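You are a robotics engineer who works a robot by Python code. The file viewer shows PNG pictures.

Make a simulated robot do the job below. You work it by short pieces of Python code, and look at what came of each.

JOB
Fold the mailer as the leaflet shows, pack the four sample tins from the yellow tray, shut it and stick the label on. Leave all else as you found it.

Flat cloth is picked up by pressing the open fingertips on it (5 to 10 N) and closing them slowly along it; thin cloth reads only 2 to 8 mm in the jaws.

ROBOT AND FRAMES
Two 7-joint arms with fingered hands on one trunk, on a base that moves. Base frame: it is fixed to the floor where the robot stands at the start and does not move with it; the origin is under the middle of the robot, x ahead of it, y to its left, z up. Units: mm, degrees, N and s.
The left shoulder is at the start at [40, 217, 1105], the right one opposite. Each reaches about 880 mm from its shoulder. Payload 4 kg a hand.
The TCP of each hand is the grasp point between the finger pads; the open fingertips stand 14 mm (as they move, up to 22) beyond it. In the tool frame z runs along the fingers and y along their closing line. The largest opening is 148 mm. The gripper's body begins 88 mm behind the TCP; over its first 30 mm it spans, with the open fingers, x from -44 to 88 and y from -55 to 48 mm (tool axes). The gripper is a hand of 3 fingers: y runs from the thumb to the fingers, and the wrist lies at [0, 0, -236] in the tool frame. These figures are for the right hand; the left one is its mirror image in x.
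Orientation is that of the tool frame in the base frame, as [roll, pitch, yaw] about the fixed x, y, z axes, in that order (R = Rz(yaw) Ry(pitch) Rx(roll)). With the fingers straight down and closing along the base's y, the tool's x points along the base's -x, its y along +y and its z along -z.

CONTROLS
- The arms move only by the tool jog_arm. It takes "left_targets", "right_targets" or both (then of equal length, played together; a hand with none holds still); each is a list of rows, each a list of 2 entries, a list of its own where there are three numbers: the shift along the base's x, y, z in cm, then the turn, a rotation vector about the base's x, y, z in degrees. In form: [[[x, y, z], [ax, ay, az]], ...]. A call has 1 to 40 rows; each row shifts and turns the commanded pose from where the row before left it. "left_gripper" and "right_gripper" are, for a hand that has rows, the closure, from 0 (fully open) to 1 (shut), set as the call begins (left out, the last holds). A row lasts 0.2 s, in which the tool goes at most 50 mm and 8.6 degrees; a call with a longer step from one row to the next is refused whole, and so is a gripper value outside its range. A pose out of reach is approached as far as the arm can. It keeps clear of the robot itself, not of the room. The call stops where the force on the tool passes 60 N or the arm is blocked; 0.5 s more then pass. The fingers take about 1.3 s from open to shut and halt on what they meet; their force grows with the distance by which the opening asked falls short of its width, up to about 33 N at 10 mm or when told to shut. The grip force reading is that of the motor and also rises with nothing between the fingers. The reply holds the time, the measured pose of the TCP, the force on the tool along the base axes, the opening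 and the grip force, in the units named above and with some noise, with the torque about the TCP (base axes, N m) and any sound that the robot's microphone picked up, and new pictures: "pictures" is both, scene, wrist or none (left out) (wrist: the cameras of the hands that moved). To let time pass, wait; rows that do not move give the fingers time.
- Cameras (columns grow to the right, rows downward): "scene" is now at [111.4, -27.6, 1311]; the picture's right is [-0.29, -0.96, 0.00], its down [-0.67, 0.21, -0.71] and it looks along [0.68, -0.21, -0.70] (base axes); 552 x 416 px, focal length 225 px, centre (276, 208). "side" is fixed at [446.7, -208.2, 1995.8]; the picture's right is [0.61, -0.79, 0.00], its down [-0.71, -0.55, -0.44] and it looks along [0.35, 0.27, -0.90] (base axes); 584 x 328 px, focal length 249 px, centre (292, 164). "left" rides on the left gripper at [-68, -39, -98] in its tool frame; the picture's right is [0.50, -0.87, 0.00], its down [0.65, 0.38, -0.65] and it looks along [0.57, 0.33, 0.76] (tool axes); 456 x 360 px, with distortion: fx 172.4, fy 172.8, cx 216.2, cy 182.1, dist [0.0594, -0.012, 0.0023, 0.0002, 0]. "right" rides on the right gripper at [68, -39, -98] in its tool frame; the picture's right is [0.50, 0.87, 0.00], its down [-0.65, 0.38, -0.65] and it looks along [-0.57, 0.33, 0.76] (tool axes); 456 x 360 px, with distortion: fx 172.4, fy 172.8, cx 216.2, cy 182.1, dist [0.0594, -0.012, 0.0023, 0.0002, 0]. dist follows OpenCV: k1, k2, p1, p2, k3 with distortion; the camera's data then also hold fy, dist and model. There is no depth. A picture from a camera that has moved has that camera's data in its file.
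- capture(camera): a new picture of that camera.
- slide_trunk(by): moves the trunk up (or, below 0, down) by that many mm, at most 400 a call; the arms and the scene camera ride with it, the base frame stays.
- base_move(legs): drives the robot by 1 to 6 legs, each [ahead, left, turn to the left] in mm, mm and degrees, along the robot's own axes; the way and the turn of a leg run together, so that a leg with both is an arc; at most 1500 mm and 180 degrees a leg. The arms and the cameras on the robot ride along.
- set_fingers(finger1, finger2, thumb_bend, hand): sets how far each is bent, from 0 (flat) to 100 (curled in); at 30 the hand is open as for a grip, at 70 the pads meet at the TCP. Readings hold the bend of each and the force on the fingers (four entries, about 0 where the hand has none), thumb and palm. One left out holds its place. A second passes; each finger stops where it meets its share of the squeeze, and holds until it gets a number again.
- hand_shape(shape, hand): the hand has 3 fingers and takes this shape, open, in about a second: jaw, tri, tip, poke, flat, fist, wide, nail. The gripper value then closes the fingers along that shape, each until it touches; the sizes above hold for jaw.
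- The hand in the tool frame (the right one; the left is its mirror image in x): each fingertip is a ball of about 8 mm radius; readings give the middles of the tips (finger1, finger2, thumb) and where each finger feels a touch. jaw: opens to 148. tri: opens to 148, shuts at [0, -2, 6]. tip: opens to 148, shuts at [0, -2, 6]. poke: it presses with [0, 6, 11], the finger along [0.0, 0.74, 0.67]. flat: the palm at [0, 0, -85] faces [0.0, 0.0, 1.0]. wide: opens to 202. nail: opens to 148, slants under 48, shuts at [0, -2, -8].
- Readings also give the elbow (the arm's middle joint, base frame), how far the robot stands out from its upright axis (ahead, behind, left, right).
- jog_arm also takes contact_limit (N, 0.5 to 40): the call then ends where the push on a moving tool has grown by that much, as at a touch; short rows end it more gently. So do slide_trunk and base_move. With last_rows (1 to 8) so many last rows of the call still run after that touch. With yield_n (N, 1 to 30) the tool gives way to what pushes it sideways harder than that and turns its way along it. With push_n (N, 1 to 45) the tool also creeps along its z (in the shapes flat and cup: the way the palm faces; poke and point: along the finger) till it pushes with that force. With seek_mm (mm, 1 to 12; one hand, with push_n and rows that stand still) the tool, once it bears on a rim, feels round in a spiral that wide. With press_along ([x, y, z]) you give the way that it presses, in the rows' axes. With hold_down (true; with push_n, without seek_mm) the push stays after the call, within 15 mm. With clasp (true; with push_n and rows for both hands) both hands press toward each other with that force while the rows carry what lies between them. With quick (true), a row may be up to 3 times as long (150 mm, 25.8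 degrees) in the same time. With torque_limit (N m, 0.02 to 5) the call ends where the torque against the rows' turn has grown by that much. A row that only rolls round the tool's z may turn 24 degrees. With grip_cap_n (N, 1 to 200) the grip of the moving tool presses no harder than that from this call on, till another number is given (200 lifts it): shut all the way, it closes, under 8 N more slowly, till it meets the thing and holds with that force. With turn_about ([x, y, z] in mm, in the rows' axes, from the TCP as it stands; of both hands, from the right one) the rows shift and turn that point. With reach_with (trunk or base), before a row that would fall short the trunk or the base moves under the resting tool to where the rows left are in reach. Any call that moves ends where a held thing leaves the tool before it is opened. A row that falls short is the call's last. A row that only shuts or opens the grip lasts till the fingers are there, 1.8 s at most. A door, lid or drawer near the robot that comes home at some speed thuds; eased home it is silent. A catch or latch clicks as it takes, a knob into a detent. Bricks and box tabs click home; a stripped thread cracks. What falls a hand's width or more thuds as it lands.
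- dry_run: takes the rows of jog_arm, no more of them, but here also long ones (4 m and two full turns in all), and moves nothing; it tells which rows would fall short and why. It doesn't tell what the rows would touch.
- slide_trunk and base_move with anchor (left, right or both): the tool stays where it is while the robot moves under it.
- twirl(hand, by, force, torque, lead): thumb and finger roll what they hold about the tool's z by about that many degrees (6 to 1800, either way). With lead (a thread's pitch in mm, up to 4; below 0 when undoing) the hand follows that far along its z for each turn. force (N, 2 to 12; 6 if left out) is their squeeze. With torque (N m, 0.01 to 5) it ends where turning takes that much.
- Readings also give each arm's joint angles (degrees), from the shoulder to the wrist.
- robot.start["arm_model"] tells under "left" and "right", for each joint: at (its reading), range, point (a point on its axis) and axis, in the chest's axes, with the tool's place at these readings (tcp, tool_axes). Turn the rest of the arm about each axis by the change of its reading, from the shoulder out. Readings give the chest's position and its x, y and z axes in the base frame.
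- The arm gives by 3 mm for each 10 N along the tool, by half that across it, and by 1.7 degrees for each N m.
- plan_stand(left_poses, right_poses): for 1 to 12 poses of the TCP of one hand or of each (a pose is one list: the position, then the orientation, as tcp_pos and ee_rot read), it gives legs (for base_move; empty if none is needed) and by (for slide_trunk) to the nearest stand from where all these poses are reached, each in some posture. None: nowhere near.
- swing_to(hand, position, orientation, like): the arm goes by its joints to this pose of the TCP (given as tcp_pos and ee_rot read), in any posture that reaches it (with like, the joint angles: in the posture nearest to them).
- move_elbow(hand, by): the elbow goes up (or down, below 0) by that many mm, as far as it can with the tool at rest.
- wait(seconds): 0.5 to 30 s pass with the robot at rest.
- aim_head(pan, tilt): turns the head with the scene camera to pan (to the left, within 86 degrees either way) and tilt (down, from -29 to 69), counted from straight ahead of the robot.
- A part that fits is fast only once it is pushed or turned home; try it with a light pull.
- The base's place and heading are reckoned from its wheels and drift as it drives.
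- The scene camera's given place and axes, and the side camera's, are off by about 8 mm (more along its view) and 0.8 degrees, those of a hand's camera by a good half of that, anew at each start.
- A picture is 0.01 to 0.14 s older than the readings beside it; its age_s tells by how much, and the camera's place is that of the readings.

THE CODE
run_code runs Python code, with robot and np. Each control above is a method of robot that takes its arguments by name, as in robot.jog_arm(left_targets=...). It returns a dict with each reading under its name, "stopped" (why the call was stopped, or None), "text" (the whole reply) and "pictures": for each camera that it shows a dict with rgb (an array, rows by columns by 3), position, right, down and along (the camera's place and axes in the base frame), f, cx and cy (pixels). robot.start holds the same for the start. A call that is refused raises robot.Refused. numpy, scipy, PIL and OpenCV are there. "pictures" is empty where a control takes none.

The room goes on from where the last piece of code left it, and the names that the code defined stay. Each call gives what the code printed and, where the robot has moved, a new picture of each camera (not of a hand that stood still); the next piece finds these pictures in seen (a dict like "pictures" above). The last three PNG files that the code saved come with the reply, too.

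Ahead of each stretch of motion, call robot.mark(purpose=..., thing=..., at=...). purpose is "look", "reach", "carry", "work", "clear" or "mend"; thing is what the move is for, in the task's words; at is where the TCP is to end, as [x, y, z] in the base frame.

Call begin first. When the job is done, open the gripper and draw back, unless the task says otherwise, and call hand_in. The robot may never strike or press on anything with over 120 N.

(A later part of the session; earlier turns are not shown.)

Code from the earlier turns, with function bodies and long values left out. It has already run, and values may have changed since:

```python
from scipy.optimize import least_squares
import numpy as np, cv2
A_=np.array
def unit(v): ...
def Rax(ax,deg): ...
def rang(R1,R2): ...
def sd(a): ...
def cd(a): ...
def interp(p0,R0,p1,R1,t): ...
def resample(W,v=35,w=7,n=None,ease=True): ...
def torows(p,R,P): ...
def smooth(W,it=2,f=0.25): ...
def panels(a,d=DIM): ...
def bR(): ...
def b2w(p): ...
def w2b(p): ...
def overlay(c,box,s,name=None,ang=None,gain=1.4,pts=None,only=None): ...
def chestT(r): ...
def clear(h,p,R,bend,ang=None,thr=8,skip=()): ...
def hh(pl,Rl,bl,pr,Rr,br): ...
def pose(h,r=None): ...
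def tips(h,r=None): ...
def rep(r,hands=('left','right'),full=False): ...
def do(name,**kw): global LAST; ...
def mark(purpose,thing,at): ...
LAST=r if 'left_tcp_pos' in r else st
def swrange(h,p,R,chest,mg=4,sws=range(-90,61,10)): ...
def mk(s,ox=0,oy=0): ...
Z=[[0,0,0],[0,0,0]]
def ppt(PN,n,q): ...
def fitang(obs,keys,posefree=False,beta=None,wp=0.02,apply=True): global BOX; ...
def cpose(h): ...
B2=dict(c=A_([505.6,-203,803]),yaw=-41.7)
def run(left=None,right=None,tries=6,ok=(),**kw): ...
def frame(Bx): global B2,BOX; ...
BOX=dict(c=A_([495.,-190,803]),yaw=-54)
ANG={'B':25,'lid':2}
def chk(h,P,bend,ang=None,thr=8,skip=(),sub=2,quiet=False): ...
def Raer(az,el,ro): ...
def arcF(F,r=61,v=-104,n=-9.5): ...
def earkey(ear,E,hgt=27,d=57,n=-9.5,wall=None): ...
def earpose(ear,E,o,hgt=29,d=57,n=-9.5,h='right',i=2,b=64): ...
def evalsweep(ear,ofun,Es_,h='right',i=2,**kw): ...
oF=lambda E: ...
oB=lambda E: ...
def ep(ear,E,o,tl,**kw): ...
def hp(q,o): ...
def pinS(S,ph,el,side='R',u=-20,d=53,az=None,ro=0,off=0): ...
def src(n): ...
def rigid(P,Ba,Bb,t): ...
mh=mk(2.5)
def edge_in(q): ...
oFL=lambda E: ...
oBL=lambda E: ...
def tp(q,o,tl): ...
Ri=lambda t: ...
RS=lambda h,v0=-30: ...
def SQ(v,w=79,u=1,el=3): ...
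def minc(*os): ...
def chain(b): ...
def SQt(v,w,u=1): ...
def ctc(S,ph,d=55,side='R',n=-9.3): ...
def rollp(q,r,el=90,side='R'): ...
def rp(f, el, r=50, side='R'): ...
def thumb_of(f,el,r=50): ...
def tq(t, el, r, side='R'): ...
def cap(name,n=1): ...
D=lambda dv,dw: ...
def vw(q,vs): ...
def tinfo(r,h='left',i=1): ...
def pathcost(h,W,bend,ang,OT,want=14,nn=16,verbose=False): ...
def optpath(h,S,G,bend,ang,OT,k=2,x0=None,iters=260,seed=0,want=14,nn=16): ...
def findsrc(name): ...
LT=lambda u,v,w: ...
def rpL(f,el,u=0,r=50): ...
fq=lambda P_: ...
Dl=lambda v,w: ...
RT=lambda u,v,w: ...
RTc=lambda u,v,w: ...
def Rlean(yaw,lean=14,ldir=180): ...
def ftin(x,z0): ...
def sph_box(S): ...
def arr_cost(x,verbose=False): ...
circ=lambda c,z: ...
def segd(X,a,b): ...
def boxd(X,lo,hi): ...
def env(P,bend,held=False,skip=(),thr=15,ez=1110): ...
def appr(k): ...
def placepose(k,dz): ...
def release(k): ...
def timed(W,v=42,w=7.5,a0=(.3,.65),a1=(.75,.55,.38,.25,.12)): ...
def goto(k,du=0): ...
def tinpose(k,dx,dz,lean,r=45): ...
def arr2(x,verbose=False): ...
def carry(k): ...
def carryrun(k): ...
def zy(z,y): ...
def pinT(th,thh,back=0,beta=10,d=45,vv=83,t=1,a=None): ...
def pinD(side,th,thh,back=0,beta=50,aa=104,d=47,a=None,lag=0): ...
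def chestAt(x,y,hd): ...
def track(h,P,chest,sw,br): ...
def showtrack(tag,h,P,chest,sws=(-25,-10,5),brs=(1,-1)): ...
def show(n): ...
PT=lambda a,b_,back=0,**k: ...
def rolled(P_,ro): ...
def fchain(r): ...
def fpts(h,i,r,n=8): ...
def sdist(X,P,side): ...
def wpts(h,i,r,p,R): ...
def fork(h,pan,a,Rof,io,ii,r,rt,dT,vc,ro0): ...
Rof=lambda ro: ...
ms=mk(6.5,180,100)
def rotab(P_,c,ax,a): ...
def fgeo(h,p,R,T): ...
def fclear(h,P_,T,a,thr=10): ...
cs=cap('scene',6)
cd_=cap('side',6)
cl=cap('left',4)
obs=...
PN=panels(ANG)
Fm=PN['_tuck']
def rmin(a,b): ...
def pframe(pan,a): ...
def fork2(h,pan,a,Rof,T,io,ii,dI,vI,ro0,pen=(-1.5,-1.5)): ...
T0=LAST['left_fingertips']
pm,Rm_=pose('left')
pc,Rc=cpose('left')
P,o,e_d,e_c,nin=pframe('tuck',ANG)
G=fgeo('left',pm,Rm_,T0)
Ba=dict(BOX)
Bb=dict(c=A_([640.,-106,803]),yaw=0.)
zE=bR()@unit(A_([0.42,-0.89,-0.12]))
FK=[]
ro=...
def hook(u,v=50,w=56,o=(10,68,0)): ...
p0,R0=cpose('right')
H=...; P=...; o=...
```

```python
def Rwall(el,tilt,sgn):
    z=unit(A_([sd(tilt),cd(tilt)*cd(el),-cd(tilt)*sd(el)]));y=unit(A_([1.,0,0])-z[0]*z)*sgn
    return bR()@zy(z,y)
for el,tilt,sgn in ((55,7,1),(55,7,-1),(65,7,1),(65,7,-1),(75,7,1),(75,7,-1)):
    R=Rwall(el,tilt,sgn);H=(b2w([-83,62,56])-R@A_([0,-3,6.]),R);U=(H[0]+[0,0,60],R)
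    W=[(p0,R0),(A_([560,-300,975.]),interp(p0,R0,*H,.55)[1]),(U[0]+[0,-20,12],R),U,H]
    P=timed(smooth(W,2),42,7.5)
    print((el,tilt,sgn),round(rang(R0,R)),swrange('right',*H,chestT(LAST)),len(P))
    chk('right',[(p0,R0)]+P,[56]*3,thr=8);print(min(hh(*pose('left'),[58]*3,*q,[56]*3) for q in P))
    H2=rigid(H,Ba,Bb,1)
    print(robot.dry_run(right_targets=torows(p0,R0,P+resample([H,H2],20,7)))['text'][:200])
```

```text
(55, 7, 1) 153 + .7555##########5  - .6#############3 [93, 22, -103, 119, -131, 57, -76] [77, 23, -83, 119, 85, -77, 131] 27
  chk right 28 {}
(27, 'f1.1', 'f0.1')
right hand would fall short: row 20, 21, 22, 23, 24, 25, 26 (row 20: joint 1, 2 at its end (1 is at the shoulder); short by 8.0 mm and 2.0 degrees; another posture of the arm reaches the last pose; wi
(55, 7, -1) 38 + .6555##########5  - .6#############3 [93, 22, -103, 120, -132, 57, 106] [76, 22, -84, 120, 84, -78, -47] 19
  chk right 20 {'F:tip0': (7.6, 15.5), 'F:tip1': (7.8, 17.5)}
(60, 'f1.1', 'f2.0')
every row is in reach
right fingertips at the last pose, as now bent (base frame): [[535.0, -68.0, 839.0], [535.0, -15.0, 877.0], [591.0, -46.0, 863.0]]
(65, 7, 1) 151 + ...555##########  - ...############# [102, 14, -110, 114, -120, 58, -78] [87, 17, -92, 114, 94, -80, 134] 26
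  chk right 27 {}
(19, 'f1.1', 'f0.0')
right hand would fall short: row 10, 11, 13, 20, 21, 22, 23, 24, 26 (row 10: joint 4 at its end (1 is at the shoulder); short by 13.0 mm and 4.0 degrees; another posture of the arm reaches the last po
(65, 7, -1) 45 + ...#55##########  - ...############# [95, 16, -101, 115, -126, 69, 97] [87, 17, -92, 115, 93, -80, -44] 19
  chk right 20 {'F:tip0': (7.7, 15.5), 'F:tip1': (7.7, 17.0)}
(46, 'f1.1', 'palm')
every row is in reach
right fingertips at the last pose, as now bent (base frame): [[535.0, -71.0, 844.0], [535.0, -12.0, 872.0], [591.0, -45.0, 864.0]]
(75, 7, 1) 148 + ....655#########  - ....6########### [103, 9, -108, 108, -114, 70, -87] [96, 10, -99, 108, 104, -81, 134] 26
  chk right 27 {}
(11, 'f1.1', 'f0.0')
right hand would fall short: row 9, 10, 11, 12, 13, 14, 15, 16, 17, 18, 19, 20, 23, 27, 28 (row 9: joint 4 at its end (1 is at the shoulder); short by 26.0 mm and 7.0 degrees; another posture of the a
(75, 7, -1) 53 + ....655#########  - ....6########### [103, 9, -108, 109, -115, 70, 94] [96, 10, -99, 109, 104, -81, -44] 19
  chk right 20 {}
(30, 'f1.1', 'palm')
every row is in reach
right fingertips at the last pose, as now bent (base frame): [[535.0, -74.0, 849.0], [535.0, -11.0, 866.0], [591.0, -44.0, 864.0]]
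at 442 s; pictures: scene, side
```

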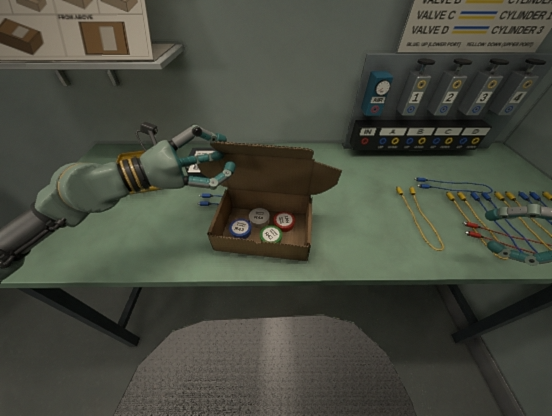

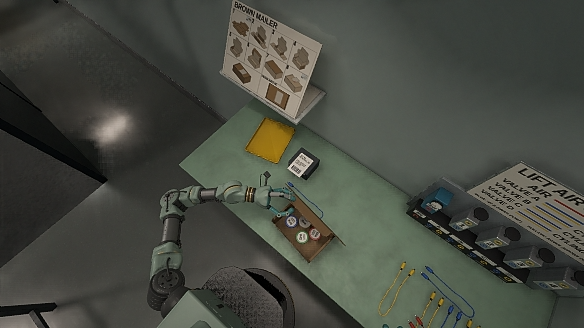

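```python
p0,R0=cpose('right');R=Rwall(55,7,-1);H=(b2w([-83,60,56])-R@A_([0,-3,6.]),R);U=(H[0]+[-5,-18,52],R)
W=[(p0,R0),(A_([560,-300,972.]),interp(p0,R0,*H,.6)[1]),(U[0]+[-3,-40,22],R),U,H]
P=timed(smooth(W,2),42,7.5);o=chk('right',[(p0,R0)]+P,[54]*3,thr=12)
mark('reach','mailer front wall',H[0])
if minc(o)>5:
    r=run(right=P,check=True,right_gripper=0.6)
    cr=cap('right',3);overlay(cr,(0,0,456,360),2.5,'r.png',only=['F','SL','SR','IL'])
    if np.linalg.norm(r['right_force'])<2.5:
        r=do('jog_arm',right_targets=[Z]*3,right_gripper=1.0,grip_cap_n=14);rep(r)
```

```text
chk right 19 {'F:tip1': (9.8, 17.0), 'F:f1.2': (10.4, 18.0), 'F:tip0': (11.1, 14.0), 'F:f0.2': (11.5, 14.5)}
t 446.5 stopped: None
  right p [586.9, -31.7, 864.5] rot [-172.6, 35.0, -99.6] F [-0.2, -0.3, -0.6] T [0.02, -0.01, -0.04] w 58.2 gf 0.0 bend [54.0, 54.0, 54.0] ff [0.1, 0.0, 0.0, 0.1, 0.0, 0.0]
    q [64.8, 20.2, -69.2, 121.1, -149.1, 94.4, 75.8] elbow [519.4, -421.3, 962.6] tips(box) [[-103.7, 35.4, 36.5], [-104.1, 88.8, 73.1], [-48.0, 58.5, 60.5]]
  >> left_touch: [[-28.8, 16.6, 7.8], -, [4.6, -21.6, -2.6]]
  >> right joints allow a turn about the tool's z of: [110.0, -350.0]
   cmd-meas right [-1.1 -0.2 -0.9] 0.3
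t 449.3 stopped: None
  left p [687.1, -22.4, 1043.2] rot [-92.7, -1.4, -150.6] F [-0.2, -0.9, 1.3] T [-0.01, 0.31, 0.06] w 37.4 gf 5.3 bend [57.0, 57.0, 58.0] ff [5.6, 0.0, 0.1, 0.0, 4.1, 0.0]
    q [51.1, 52.0, -46.7, 119.5, -99.6, 26.8, -17.6] elbow [395.5, 386.9, 965.1] tips(box) [[31.9, 99.9, 218.4], [-11.1, 63.2, 224.8], [14.7, 80.8, 264.5]]
  right p [586.0, -31.8, 863.7] rot [-172.6, 35.0, -99.6] F [0.7, 1.4, -0.8] T [0.0, 0.01, 0.05] w 2.6 gf 13.8 bend [71.0, 71.0, 68.0] ff [0.0, 0.0, 0.0, 0.0, 13.1, 0.0]
    q [64.7, 20.2, -69.3, 121.1, -149.2, 94.4, 75.9] elbow [514.7, -419.9, 963.8] tips(box) [[-88.8, 54.8, 52.9], [-89.8, 64.5, 57.7], [-76.2, 59.7, 56.8]]
  >> left_mean force: [-0.3, -0.49, 0.07]
  >> left_touch: [[-30.1, 17.1, 7.4], -, [3.0, -21.2, -1.7]]
  >> right_mean force: [0.11, 0.29, 0.33]
  >> right_touch: [-, -, [-0.1, -4.9, 5.6]]
  >> right joints allow a turn about the tool's z of: [110.0, -350.0]
at 449 s; pictures: scene, right, side, r.png
```

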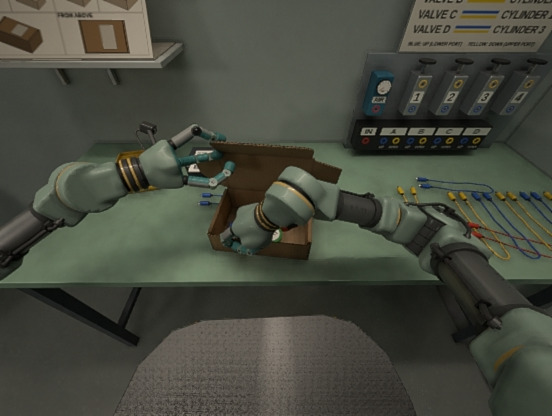

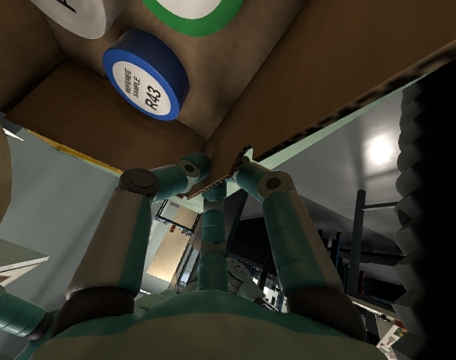

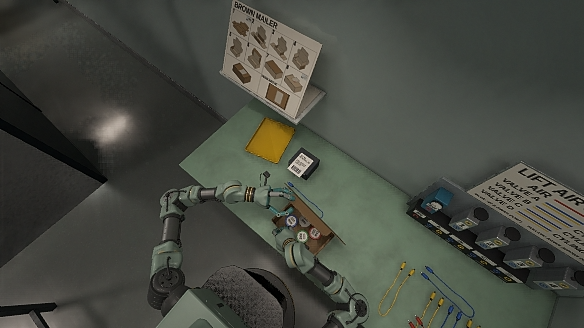

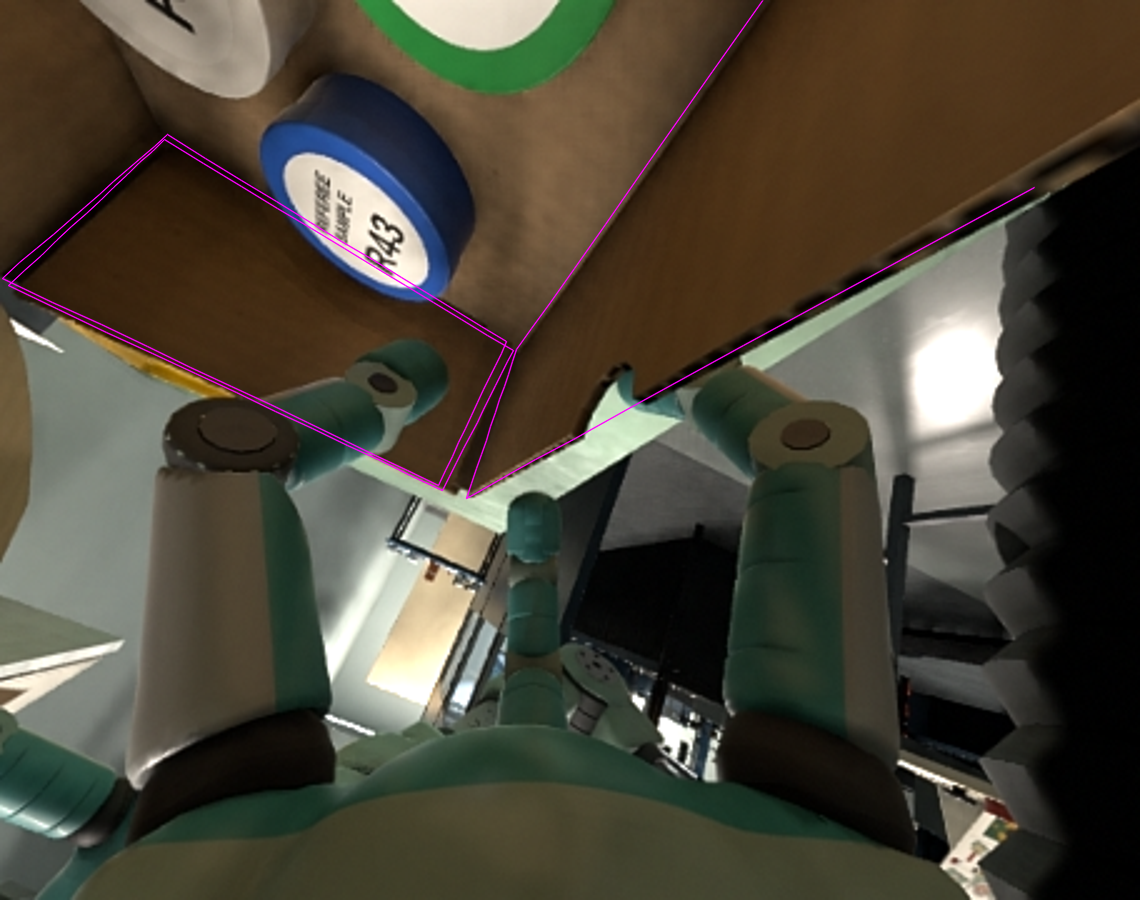

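```python
Hc=cpose('right');n=10;ts=[.04,.12,.23,.35,.48,.61,.74,.86,.95,1]
KL=[cpose('left'),FK[1],FK[2],FK[3]]
def along(K,t):
    x=t*(len(K)-1);i=min(int(x),len(K)-2);return interp(*K[i],*K[i+1],x-i)
PL=[along(KL,t) for t in ts];PR=[rigid(Hc,Ba,Bb,t) for t in ts]
mark('work','mailer tuck flap',FK[6][0])
r=run(left=PL,right=PR,check=True);print(r['left_fingertips'])
frame(Bb);ANG.update(lid=14,tuck=56)
cs=cap('scene',4);cd_=cap('side',4);cl=cap('left',3)
overlay(cs,(180,100,350,270),6.5,'s.png',only=['F','B','lid','tuck','DL','DR','SL','SR'])
overlay(cl,(0,0,456,360),2.5,'l.png',only=['F','B','lid','tuck','DL','DR'],gain=2)
overlay(cd_,(265,165,365,270),11,'d.png',only=['F','B','lid','tuck','DL','DR','SL','SR'],gain=1.6)
```

```text
t 451.9 stopped: None
  left p [647.6, -24.5, 1021.7] rot [-98.1, 24.6, -157.9] F [0.2, -2.2, 0.1] T [-0.04, 0.26, 0.18] w 34.9 gf 7.4 bend [59.0, 57.0, 60.0] ff [7.9, 0.0, 0.0, 0.0, 6.8, 0.0]
    q [52.0, 56.1, -50.3, 124.5, -97.6, 28.3, -44.6] elbow [379.0, 401.1, 984.1] tips(box) [[-2.2, 92.8, 211.7], [-44.5, 64.0, 191.5], [-31.2, 63.5, 240.2]]
  right p [552.6, -47.7, 863.9] rot [-173.2, 34.9, -90.1] F [1.2, 1.9, -1.4] T [0.0, -0.01, -0.03] w 2.4 gf 14.1 bend [71.0, 71.0, 68.0] ff [0.0, 0.0, 0.0, 0.0, 13.0, 0.0]
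    q [63.9, 24.0, -68.4, 125.0, -141.5, 92.1, 67.9] elbow [508.4, -447.3, 963.7] tips(box) [[-120.5, 34.0, 53.3], [-120.8, 43.1, 58.4], [-107.1, 40.1, 56.9]]
  >> left_touch: [[-29.0, 14.7, 2.7], -, [4.0, -20.5, 4.0]]
  >> right_touch: [-, -, [-0.1, -4.7, 6.5]]
  >> left joints allow a turn about the tool's z of: [120.0, -230.0]
  >> right joints allow a turn about the tool's z of: [130.0, -340.0]
   cmd-meas left [ 0.6 -2.   2.4] 0.7
   cmd-meas right [ 0.7 -1.5 -0.3] 0.2
[[-25.1, 19.3, 0.3], [29.8, 16.1, 2.0], [-0.5, -24.2, 3.8]]
at 452 s; pictures: scene, right, left, side, s.png, l.png, d.png
```

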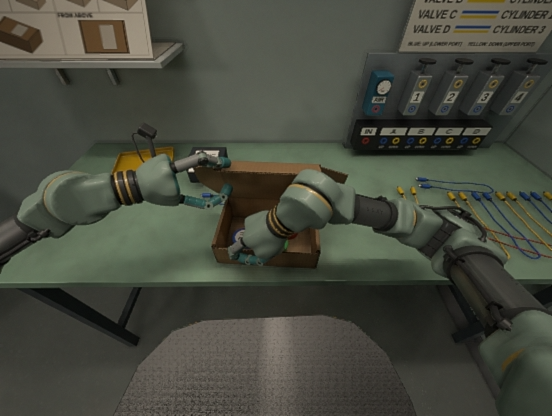

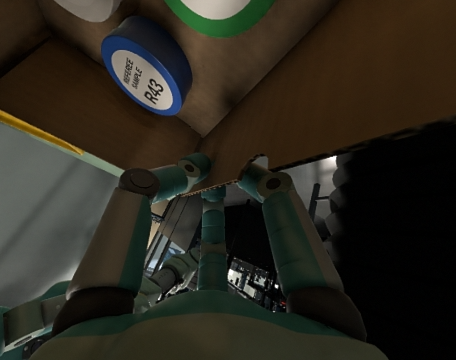

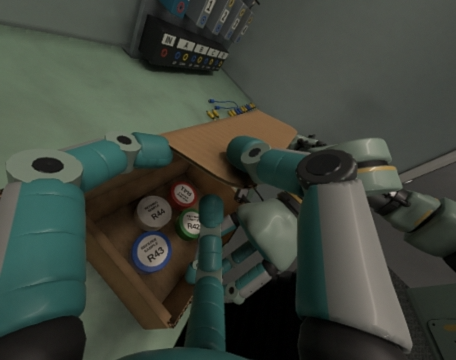

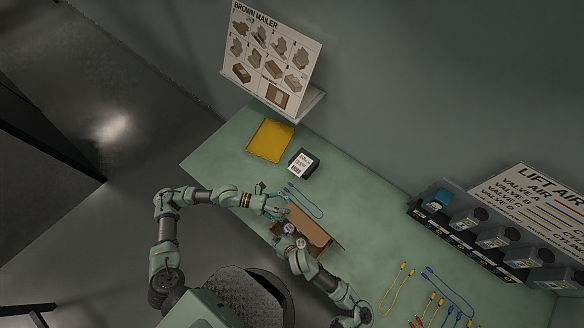

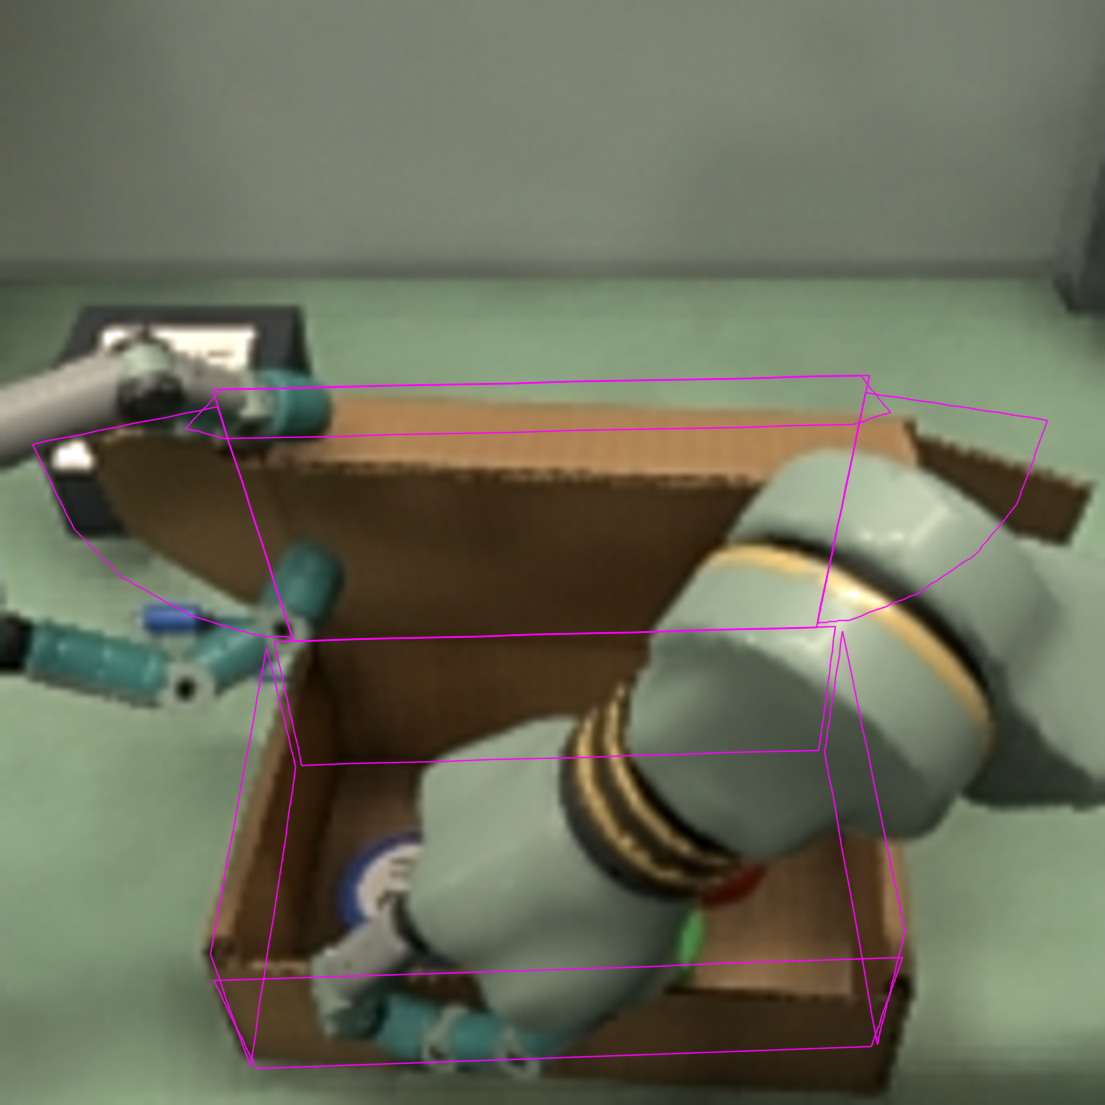

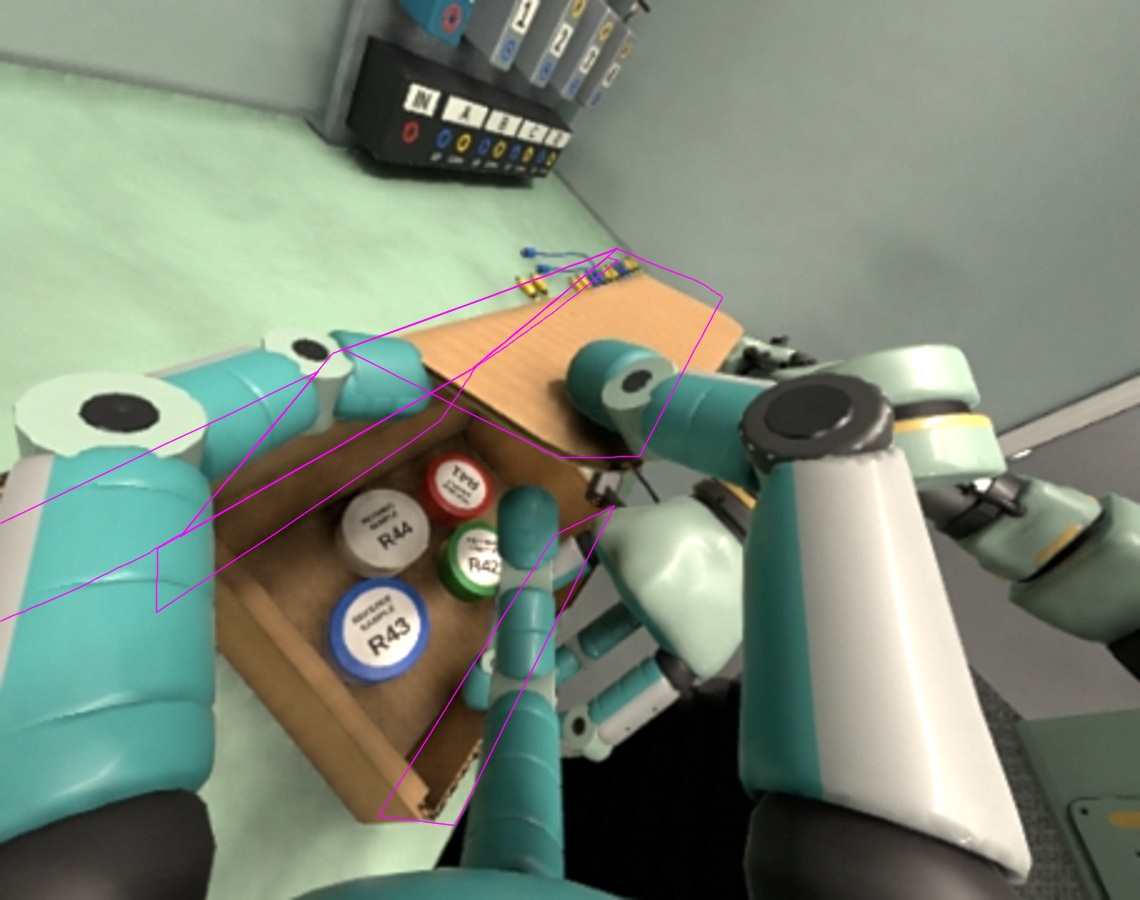

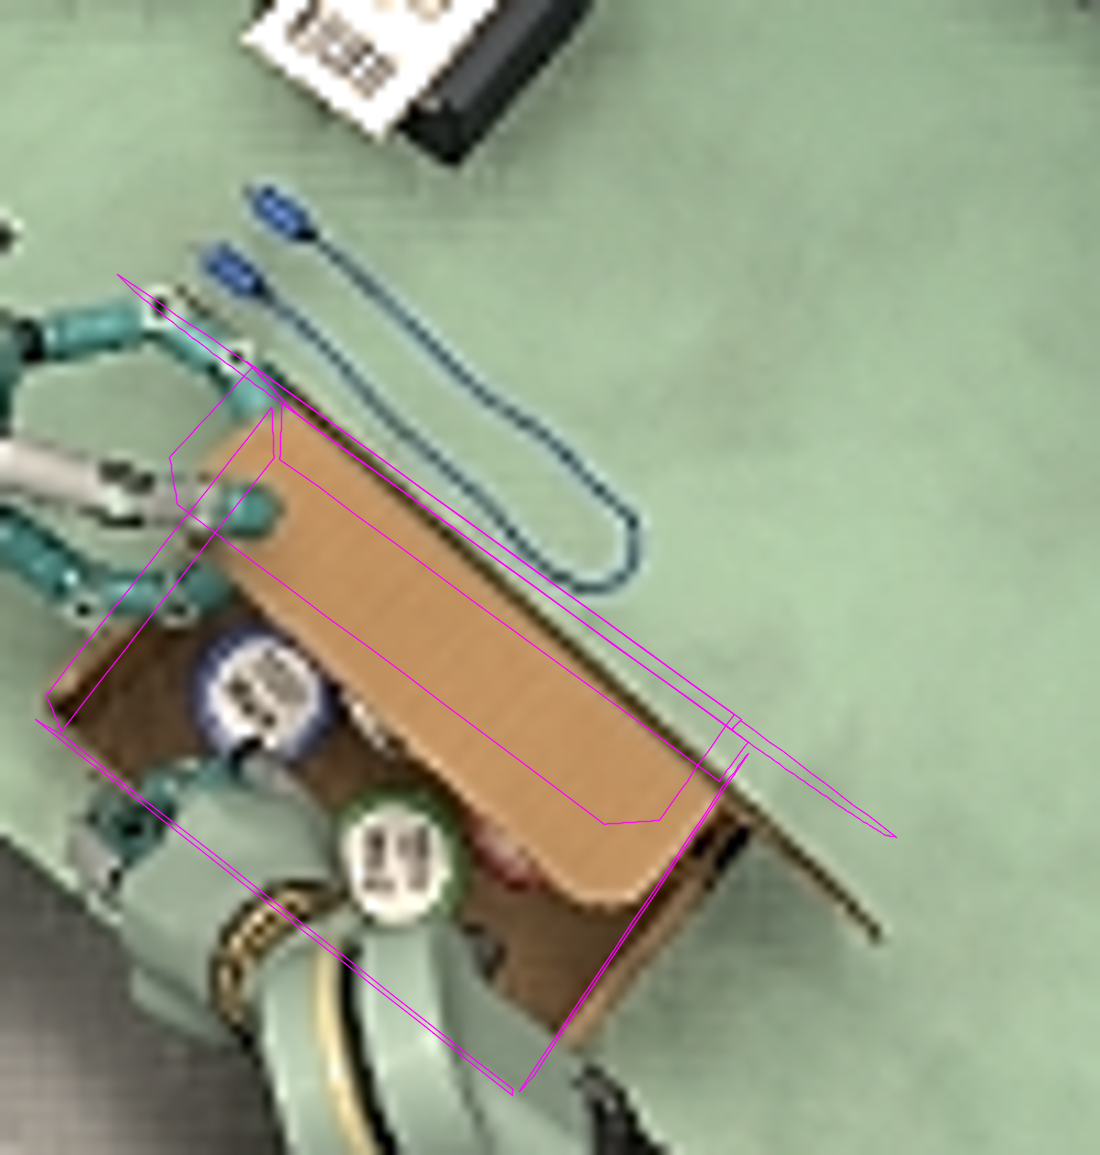

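```python
ms=mk(6.5,180,100);md=mk(11,265,165)
obs=[(cs,ms,{'Df_R':(1092,487),'Lf_R':(913,421),'Ft_R':(908,1000),'Ft_L':(208,962),'C_FR':(885,1092)}),
 (cl,mh,{'Lf_R':(643,276),'C_FL':(362,820),'St_FL':(420,815)})]
x=fitang(obs,['lid','F'],posefree=True,apply=True);frame(BOX);print(BOX,ANG)
obs=[(cl,mh,{'T_R':(745,335)}),(cs,ms,{'T_L':(245,458)})];fitang(obs,['tuck'],apply=True);BOX=dict(B2)
overlay(cs,(180,100,350,270),6.5,'s.png',only=['F','B','lid','tuck','DL','DR','SL','SR'])
overlay(cl,(0,0,456,360),2.5,'l.png',only=['F','B','lid','tuck','DL','DR','SL'],gain=2)
P,o,e_d,e_c,nin=pframe('tuck',ANG)
for q in tips('left'): print(np.round([(q-o)@e for e in(e_d,e_c,nin)],1))
r=LAST;F=A_(r['left_force']);T=A_(r['left_wrist_torque']);print('M crease',(T+np.cross((pose('left')[0]-o)/1000,F))@e_c)
```

```text
{'lid': 16.2, 'F': 84.5} dpose [-6.7 -4.5 -6.   0. ] rms 0.91
{'c': array([ 633.3, -110.5,  803. ]), 'yaw': np.float64(-6.026420477281876)} {'B': 87.8, 'lid': 16.2, 'F': 84.5, 'FL': 90, 'BR': 90, 'BL': 90, 'FR': 90, 'SR': 90, 'IR': 180, 'DR': 0.5, 'DL': 1.0, 'SL': 90, 'IL': 180, 'tuck': 56}
{'tuck': 57.2} dpose [-0. -0. -0.  0.] rms 0.96
[ 10.  103.7   9. ]
[45.2 77.7 42.4]
[48.3 76.4 -8. ]
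M crease 0.25889747206272706
at 452 s; pictures: s.png, l.png
```

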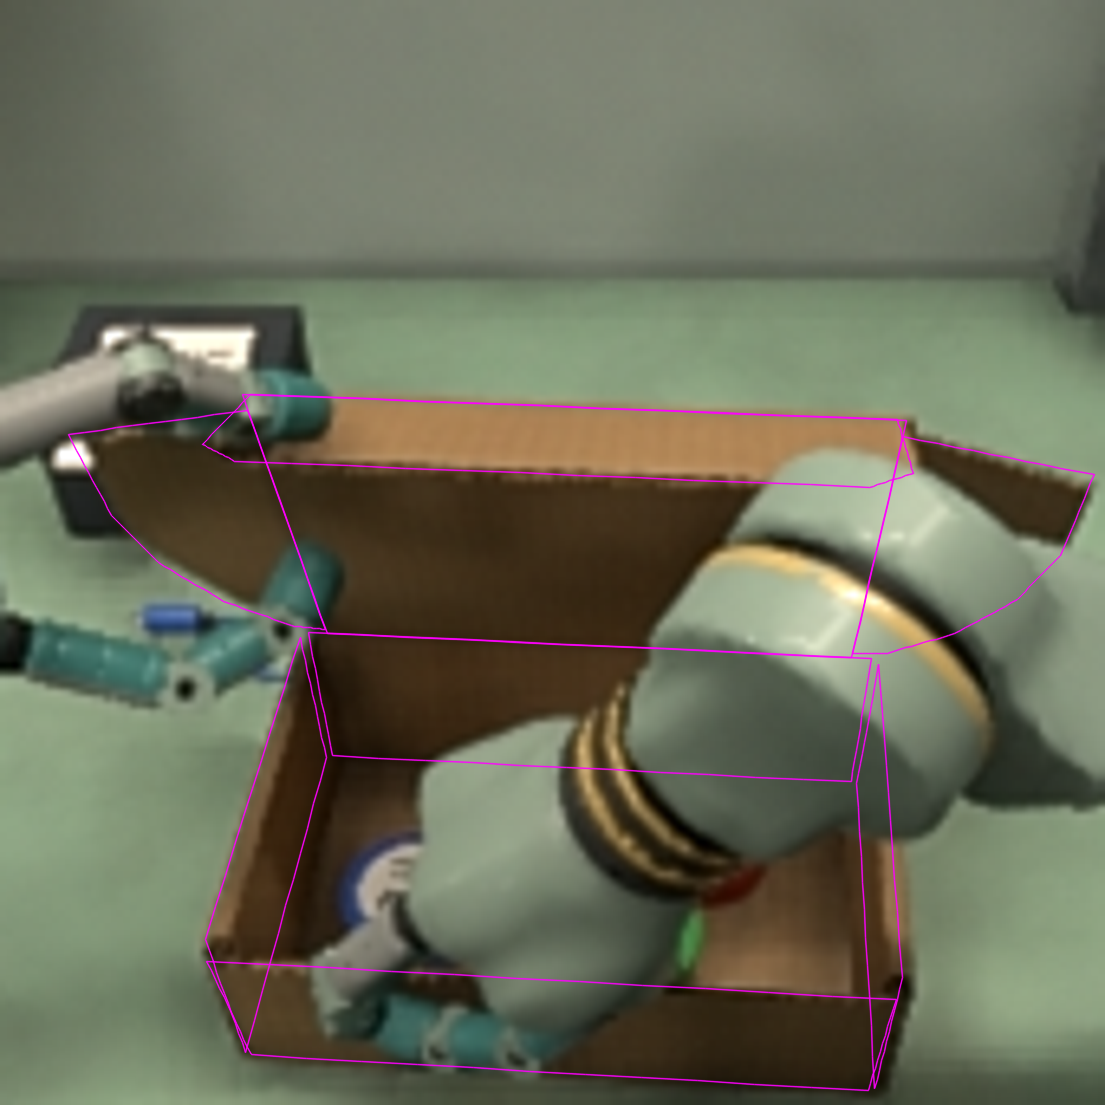

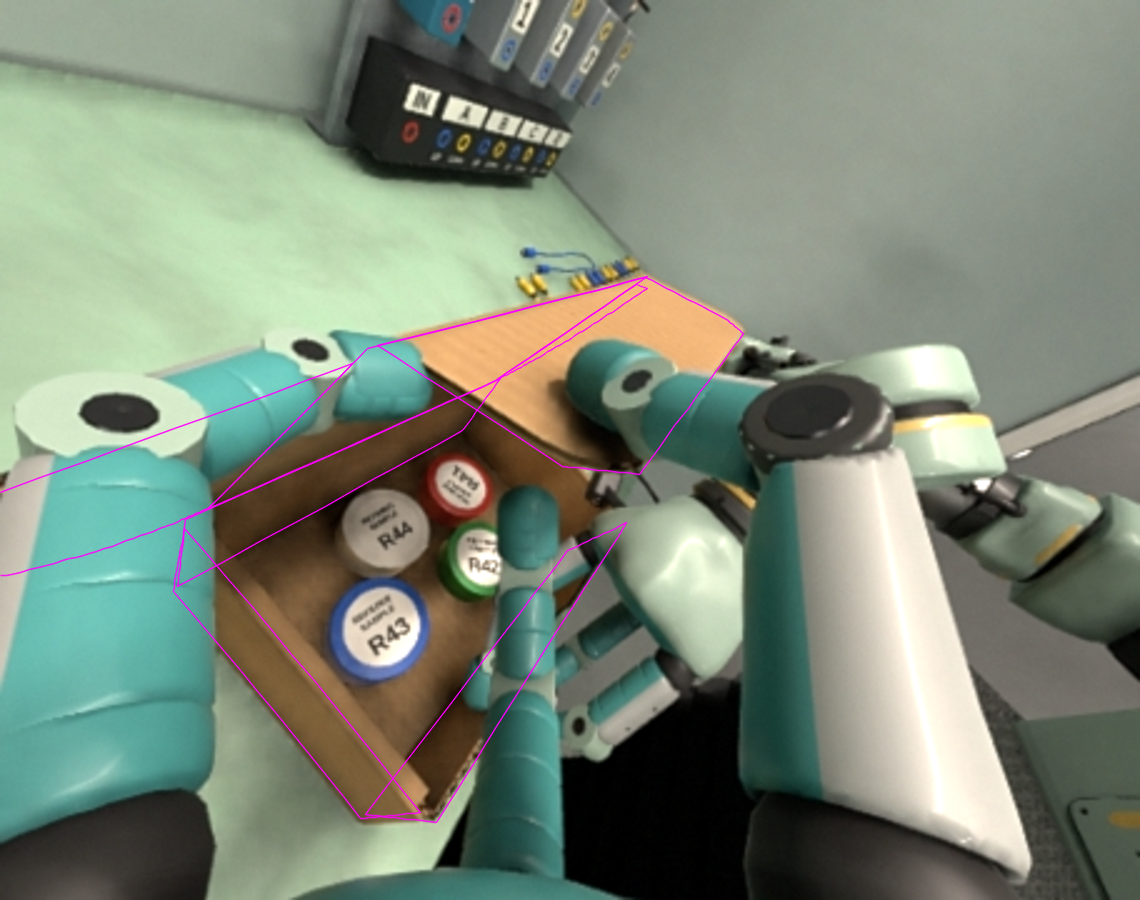

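```python
T0=LAST['left_fingertips'];pm,Rm_=pose('left');pc,Rc=cpose('left');off=pc-pm
P,o,e_d,e_c,nin=pframe('tuck',ANG);Ba=dict(BOX)
piv=tips('left')[2].copy();piv[2]=803;Bb=dict(c=piv+Rax([0,0,1],6)@(Ba['c']-piv),yaw=Ba['yaw']+6);print(Bb)
FK=[cpose('left')];TH=[57,68,80,92,103]
for th,ro,dd in zip(TH[1:],(11,19,25,29),(49,50,51,52)):
    a={**ANG,'tuck':th};P,o,e_d,e_c,nin=pframe('tuck',a);R=Rax(-e_c,ro)@Rc
    P_=(o+e_d*dd+e_c*75-nin*8-R@A_(T0[2])+off*0.7,R);FK.append(P_);print(th,P_[0].round(),fclear('left',P_,T0,a,12))
ts=[.05,.15,.28,.42,.56,.7,.83,.93,1];Hc=cpose('right')
PL=[rigid(along(FK,t),Ba,Bb,t) for t in ts];PR=[rigid(Hc,Ba,Bb,t) for t in ts]
print(hh(*PL[-1],[58]*3,*PR[-1],[70]*3),clear('right',*Hc,[70]*3,{**ANG,'tuck':85},thr=40,skip=('F','base','FL','IL','SL')));showtrack('f','left',[FK[0]]+PL,chestT(LAST),brs=(1,),sws=(-45,-25,-10))
r=run(left=PL,right=PR,check=True);print(r['left_fingertips'])
frame(Bb);ANG.update(tuck=103)
cs=cap('scene',4);cd_=cap('side',4);cl=cap('left',3)
overlay(cs,(180,100,350,270),6.5,'s.png',only=['F','B','lid','tuck','DL','DR','SL','SR'])
overlay(cl,(0,0,456,360),2.5,'l.png',only=['F','B','lid','tuck','DL','DR','SL'],gain=2)
overlay(cd_,(265,165,365,270),11,'d.png',only=['F','B','lid','tuck','DL','DR','SL','SR'],gain=1.6)
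```

```text
{'c': array([ 641.2, -111. ,  803. ]), 'yaw': np.float64(-0.02642047728187613)}
68 [ 648.  -27. 1016.] {'lid:f0': (2.8, 23), 'tuck:f0': (-2.8, 21), 'DL:f0': (5.5, 21), 'tuck:f2': (0.7, 23)}
80 [ 648.  -27. 1008.] {'lid:f0': (4.3, 23), 'tuck:f0': (-0.2, 21), 'DL:f0': (5.7, 21), 'tuck:f2': (0.6, 23)}
92 [649. -27. 998.] {'lid:f0': (5.2, 23), 'tuck:f0': (3.6, 21), 'DL:f0': (6.7, 21), 'tuck:f2': (0.5, 23)}
103 [651. -28. 989.] {'lid:f0': (5.0, 23), 'tuck:f0': (7.8, 21), 'DL:f0': (6.5, 21), 'tuck:f2': (0.2, 23)}
(69, 'f1.1', 'f2.1') {'tuck:body-180': 30.5, 'tuck:body-210': 28.3, 'tuck:body-240': 30.5, 'IR:cam': 36.8}
f +  | m  18 j4 q5 -110> -99 q6   56>  32 q7  -54> -92 | m  18 j4 q5 -100> -84 q6   33>   9 q7  -46> -89 | m-119 j5 q5  -91>-283 q6   17>   7 q7  -42> 114
t 454.1 stopped: stopped in row 8 (left hand): the held thing left the tool; the commanded pose is now the measured one
  left p [647.6, -26.3, 1001.0] rot [-81.4, 46.1, -143.8] F [-0.7, -2.1, 3.3] T [-0.08, 0.07, 0.05] w 26.5 gf 2.7 bend [63.0, 57.0, 61.0] ff [1.3, 0.0, 0.0, 0.1, 4.0, 0.1]
    q [38.1, 53.8, -48.2, 124.0, -86.6, 8.0, -78.7] elbow [350.6, 394.3, 934.3] tips(box) [[24.0, 100.8, 200.5], [1.4, 75.7, 165.7], [-5.8, 74.4, 212.6]]
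  right p [554.6, -55.2, 863.1] rot [-173.1, 35.0, -86.1] F [0.6, 0.7, 0.2] T [0.03, 0.03, 0.0] w 2.5 gf 14.0 bend [71.0, 71.0, 68.0] ff [0.0, 0.0, 0.1, 0.0, 13.2, 0.0]
    q [63.9, 25.4, -67.7, 123.4, -136.8, 90.1, 61.8] elbow [507.1, -452.7, 964.7] tips(box) [[-86.0, 45.6, 52.8], [-88.1, 54.3, 57.6], [-74.4, 51.3, 56.1]]
  >> left_touch: [[-40.2, 29.7, -7.0], -, [2.9, -15.5, 3.8]]
  >> right_touch: [-, -, [0.1, -5.0, 5.8]]
  >> left joints allow a turn about the tool's z of: [90.0, -360.0]
  >> right joints allow a turn about the tool's z of: [140.0, -340.0]
  >> stopped in row 8 (left hand): the held thing left the tool; the commanded pose is now the measured one
t 455.6 stopped: stopped in row 3 (left hand): the held thing left the tool; the commanded pose is now the measured one
  left p [649.9, -24.4, 994.5] rot [-78.3, 48.1, -140.5] F [-0.5, -1.9, 3.2] T [-0.03, 0.01, 0.03] w 22.4 gf 1.4 bend [62.0, 57.0, 64.0] ff [0.0, 0.0, 0.1, 0.0, 3.2, 0.1]
    q [33.1, 50.8, -43.2, 122.9, -81.6, 9.6, -90.1] elbow [345.6, 379.2, 907.6] tips(box) [[27.7, 104.3, 196.2], [5.3, 77.7, 159.1], [0.3, 80.3, 200.6]]
  right p [557.0, -58.5, 863.5] rot [-173.2, 35.1, -84.6] F [0.8, 0.2, 0.0] T [0.0, 0.02, -0.03] w 2.5 gf 14.0 bend [71.0, 71.0, 68.0] ff [0.1, 0.0, 0.0, 0.1, 13.3, 0.1]
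    q [64.1, 25.8, -67.6, 122.6, -135.0, 89.6, 59.4] elbow [502.3, -455.6, 967.0] tips(box) [[-83.3, 42.5, 53.2], [-85.6, 51.1, 58.0], [-71.8, 48.5, 56.5]]
  >> left_touch: [-, -, [2.1, -8.2, 1.7]]
  >> right_touch: [-, -, [0.1, -4.5, 6.0]]
  >> left joints allow a turn about the tool's z of: [80.0, -360.0]
  >> right joints allow a turn about the tool's z of: [140.0, -340.0]
  >> stopped in row 3 (left hand): the held thing left the tool; the commanded pose is now the measured one
t 456.1 stopped: None
  left p [649.5, -27.2, 990.8] rot [-77.3, 49.5, -139.7] F [-1.3, 0.0, 3.5] T [-0.01, 0.04, 0.02] w 21.4 gf 2.3 bend [62.0, 57.0, 64.0] ff [0.3, 0.1, 0.0, 0.1, 4.0, 0.0]
    q [31.2, 49.4, -41.3, 122.4, -80.5, 10.9, -94.6] elbow [343.7, 374.8, 899.9] tips(box) [[27.4, 101.4, 193.2], [6.0, 75.2, 155.2], [-0.5, 78.9, 195.9]]
  right p [554.3, -58.5, 863.8] rot [-173.1, 35.0, -84.2] F [3.3, -1.9, -0.3] T [-0.01, -0.02, -0.06] w 2.5 gf 13.8 bend [71.0, 71.0, 68.0] ff [0.1, 0.1, 0.0, 0.0, 15.2, 0.0]
    q [64.1, 25.8, -67.6, 122.7, -134.9, 89.6, 59.2] elbow [502.3, -455.6, 967.0] tips(box) [[-85.6, 40.6, 52.8], [-88.3, 50.8, 58.3], [-73.3, 48.6, 57.4]]
  >> left_touch: [-, -, [1.4, -7.0, 2.2]]
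  >> right_touch: [-, -, [-0.7, -6.3, 5.2]]
  >> left joints allow a turn about the tool's z of: [80.0, -360.0]
  >> right joints allow a turn about the tool's z of: [140.0, -340.0]
   cmd-meas left [ 0.8  0.5 -1.8] 0.4
   cmd-meas right [ 1.   0.1 -0.2] 0.2
[[-21.0, 16.5, -0.8], [29.8, 16.1, 2.0], [0.0, -12.6, 1.0]]
at 456 s; pictures: scene, right, left, side, s.png, l.png, d.png
```

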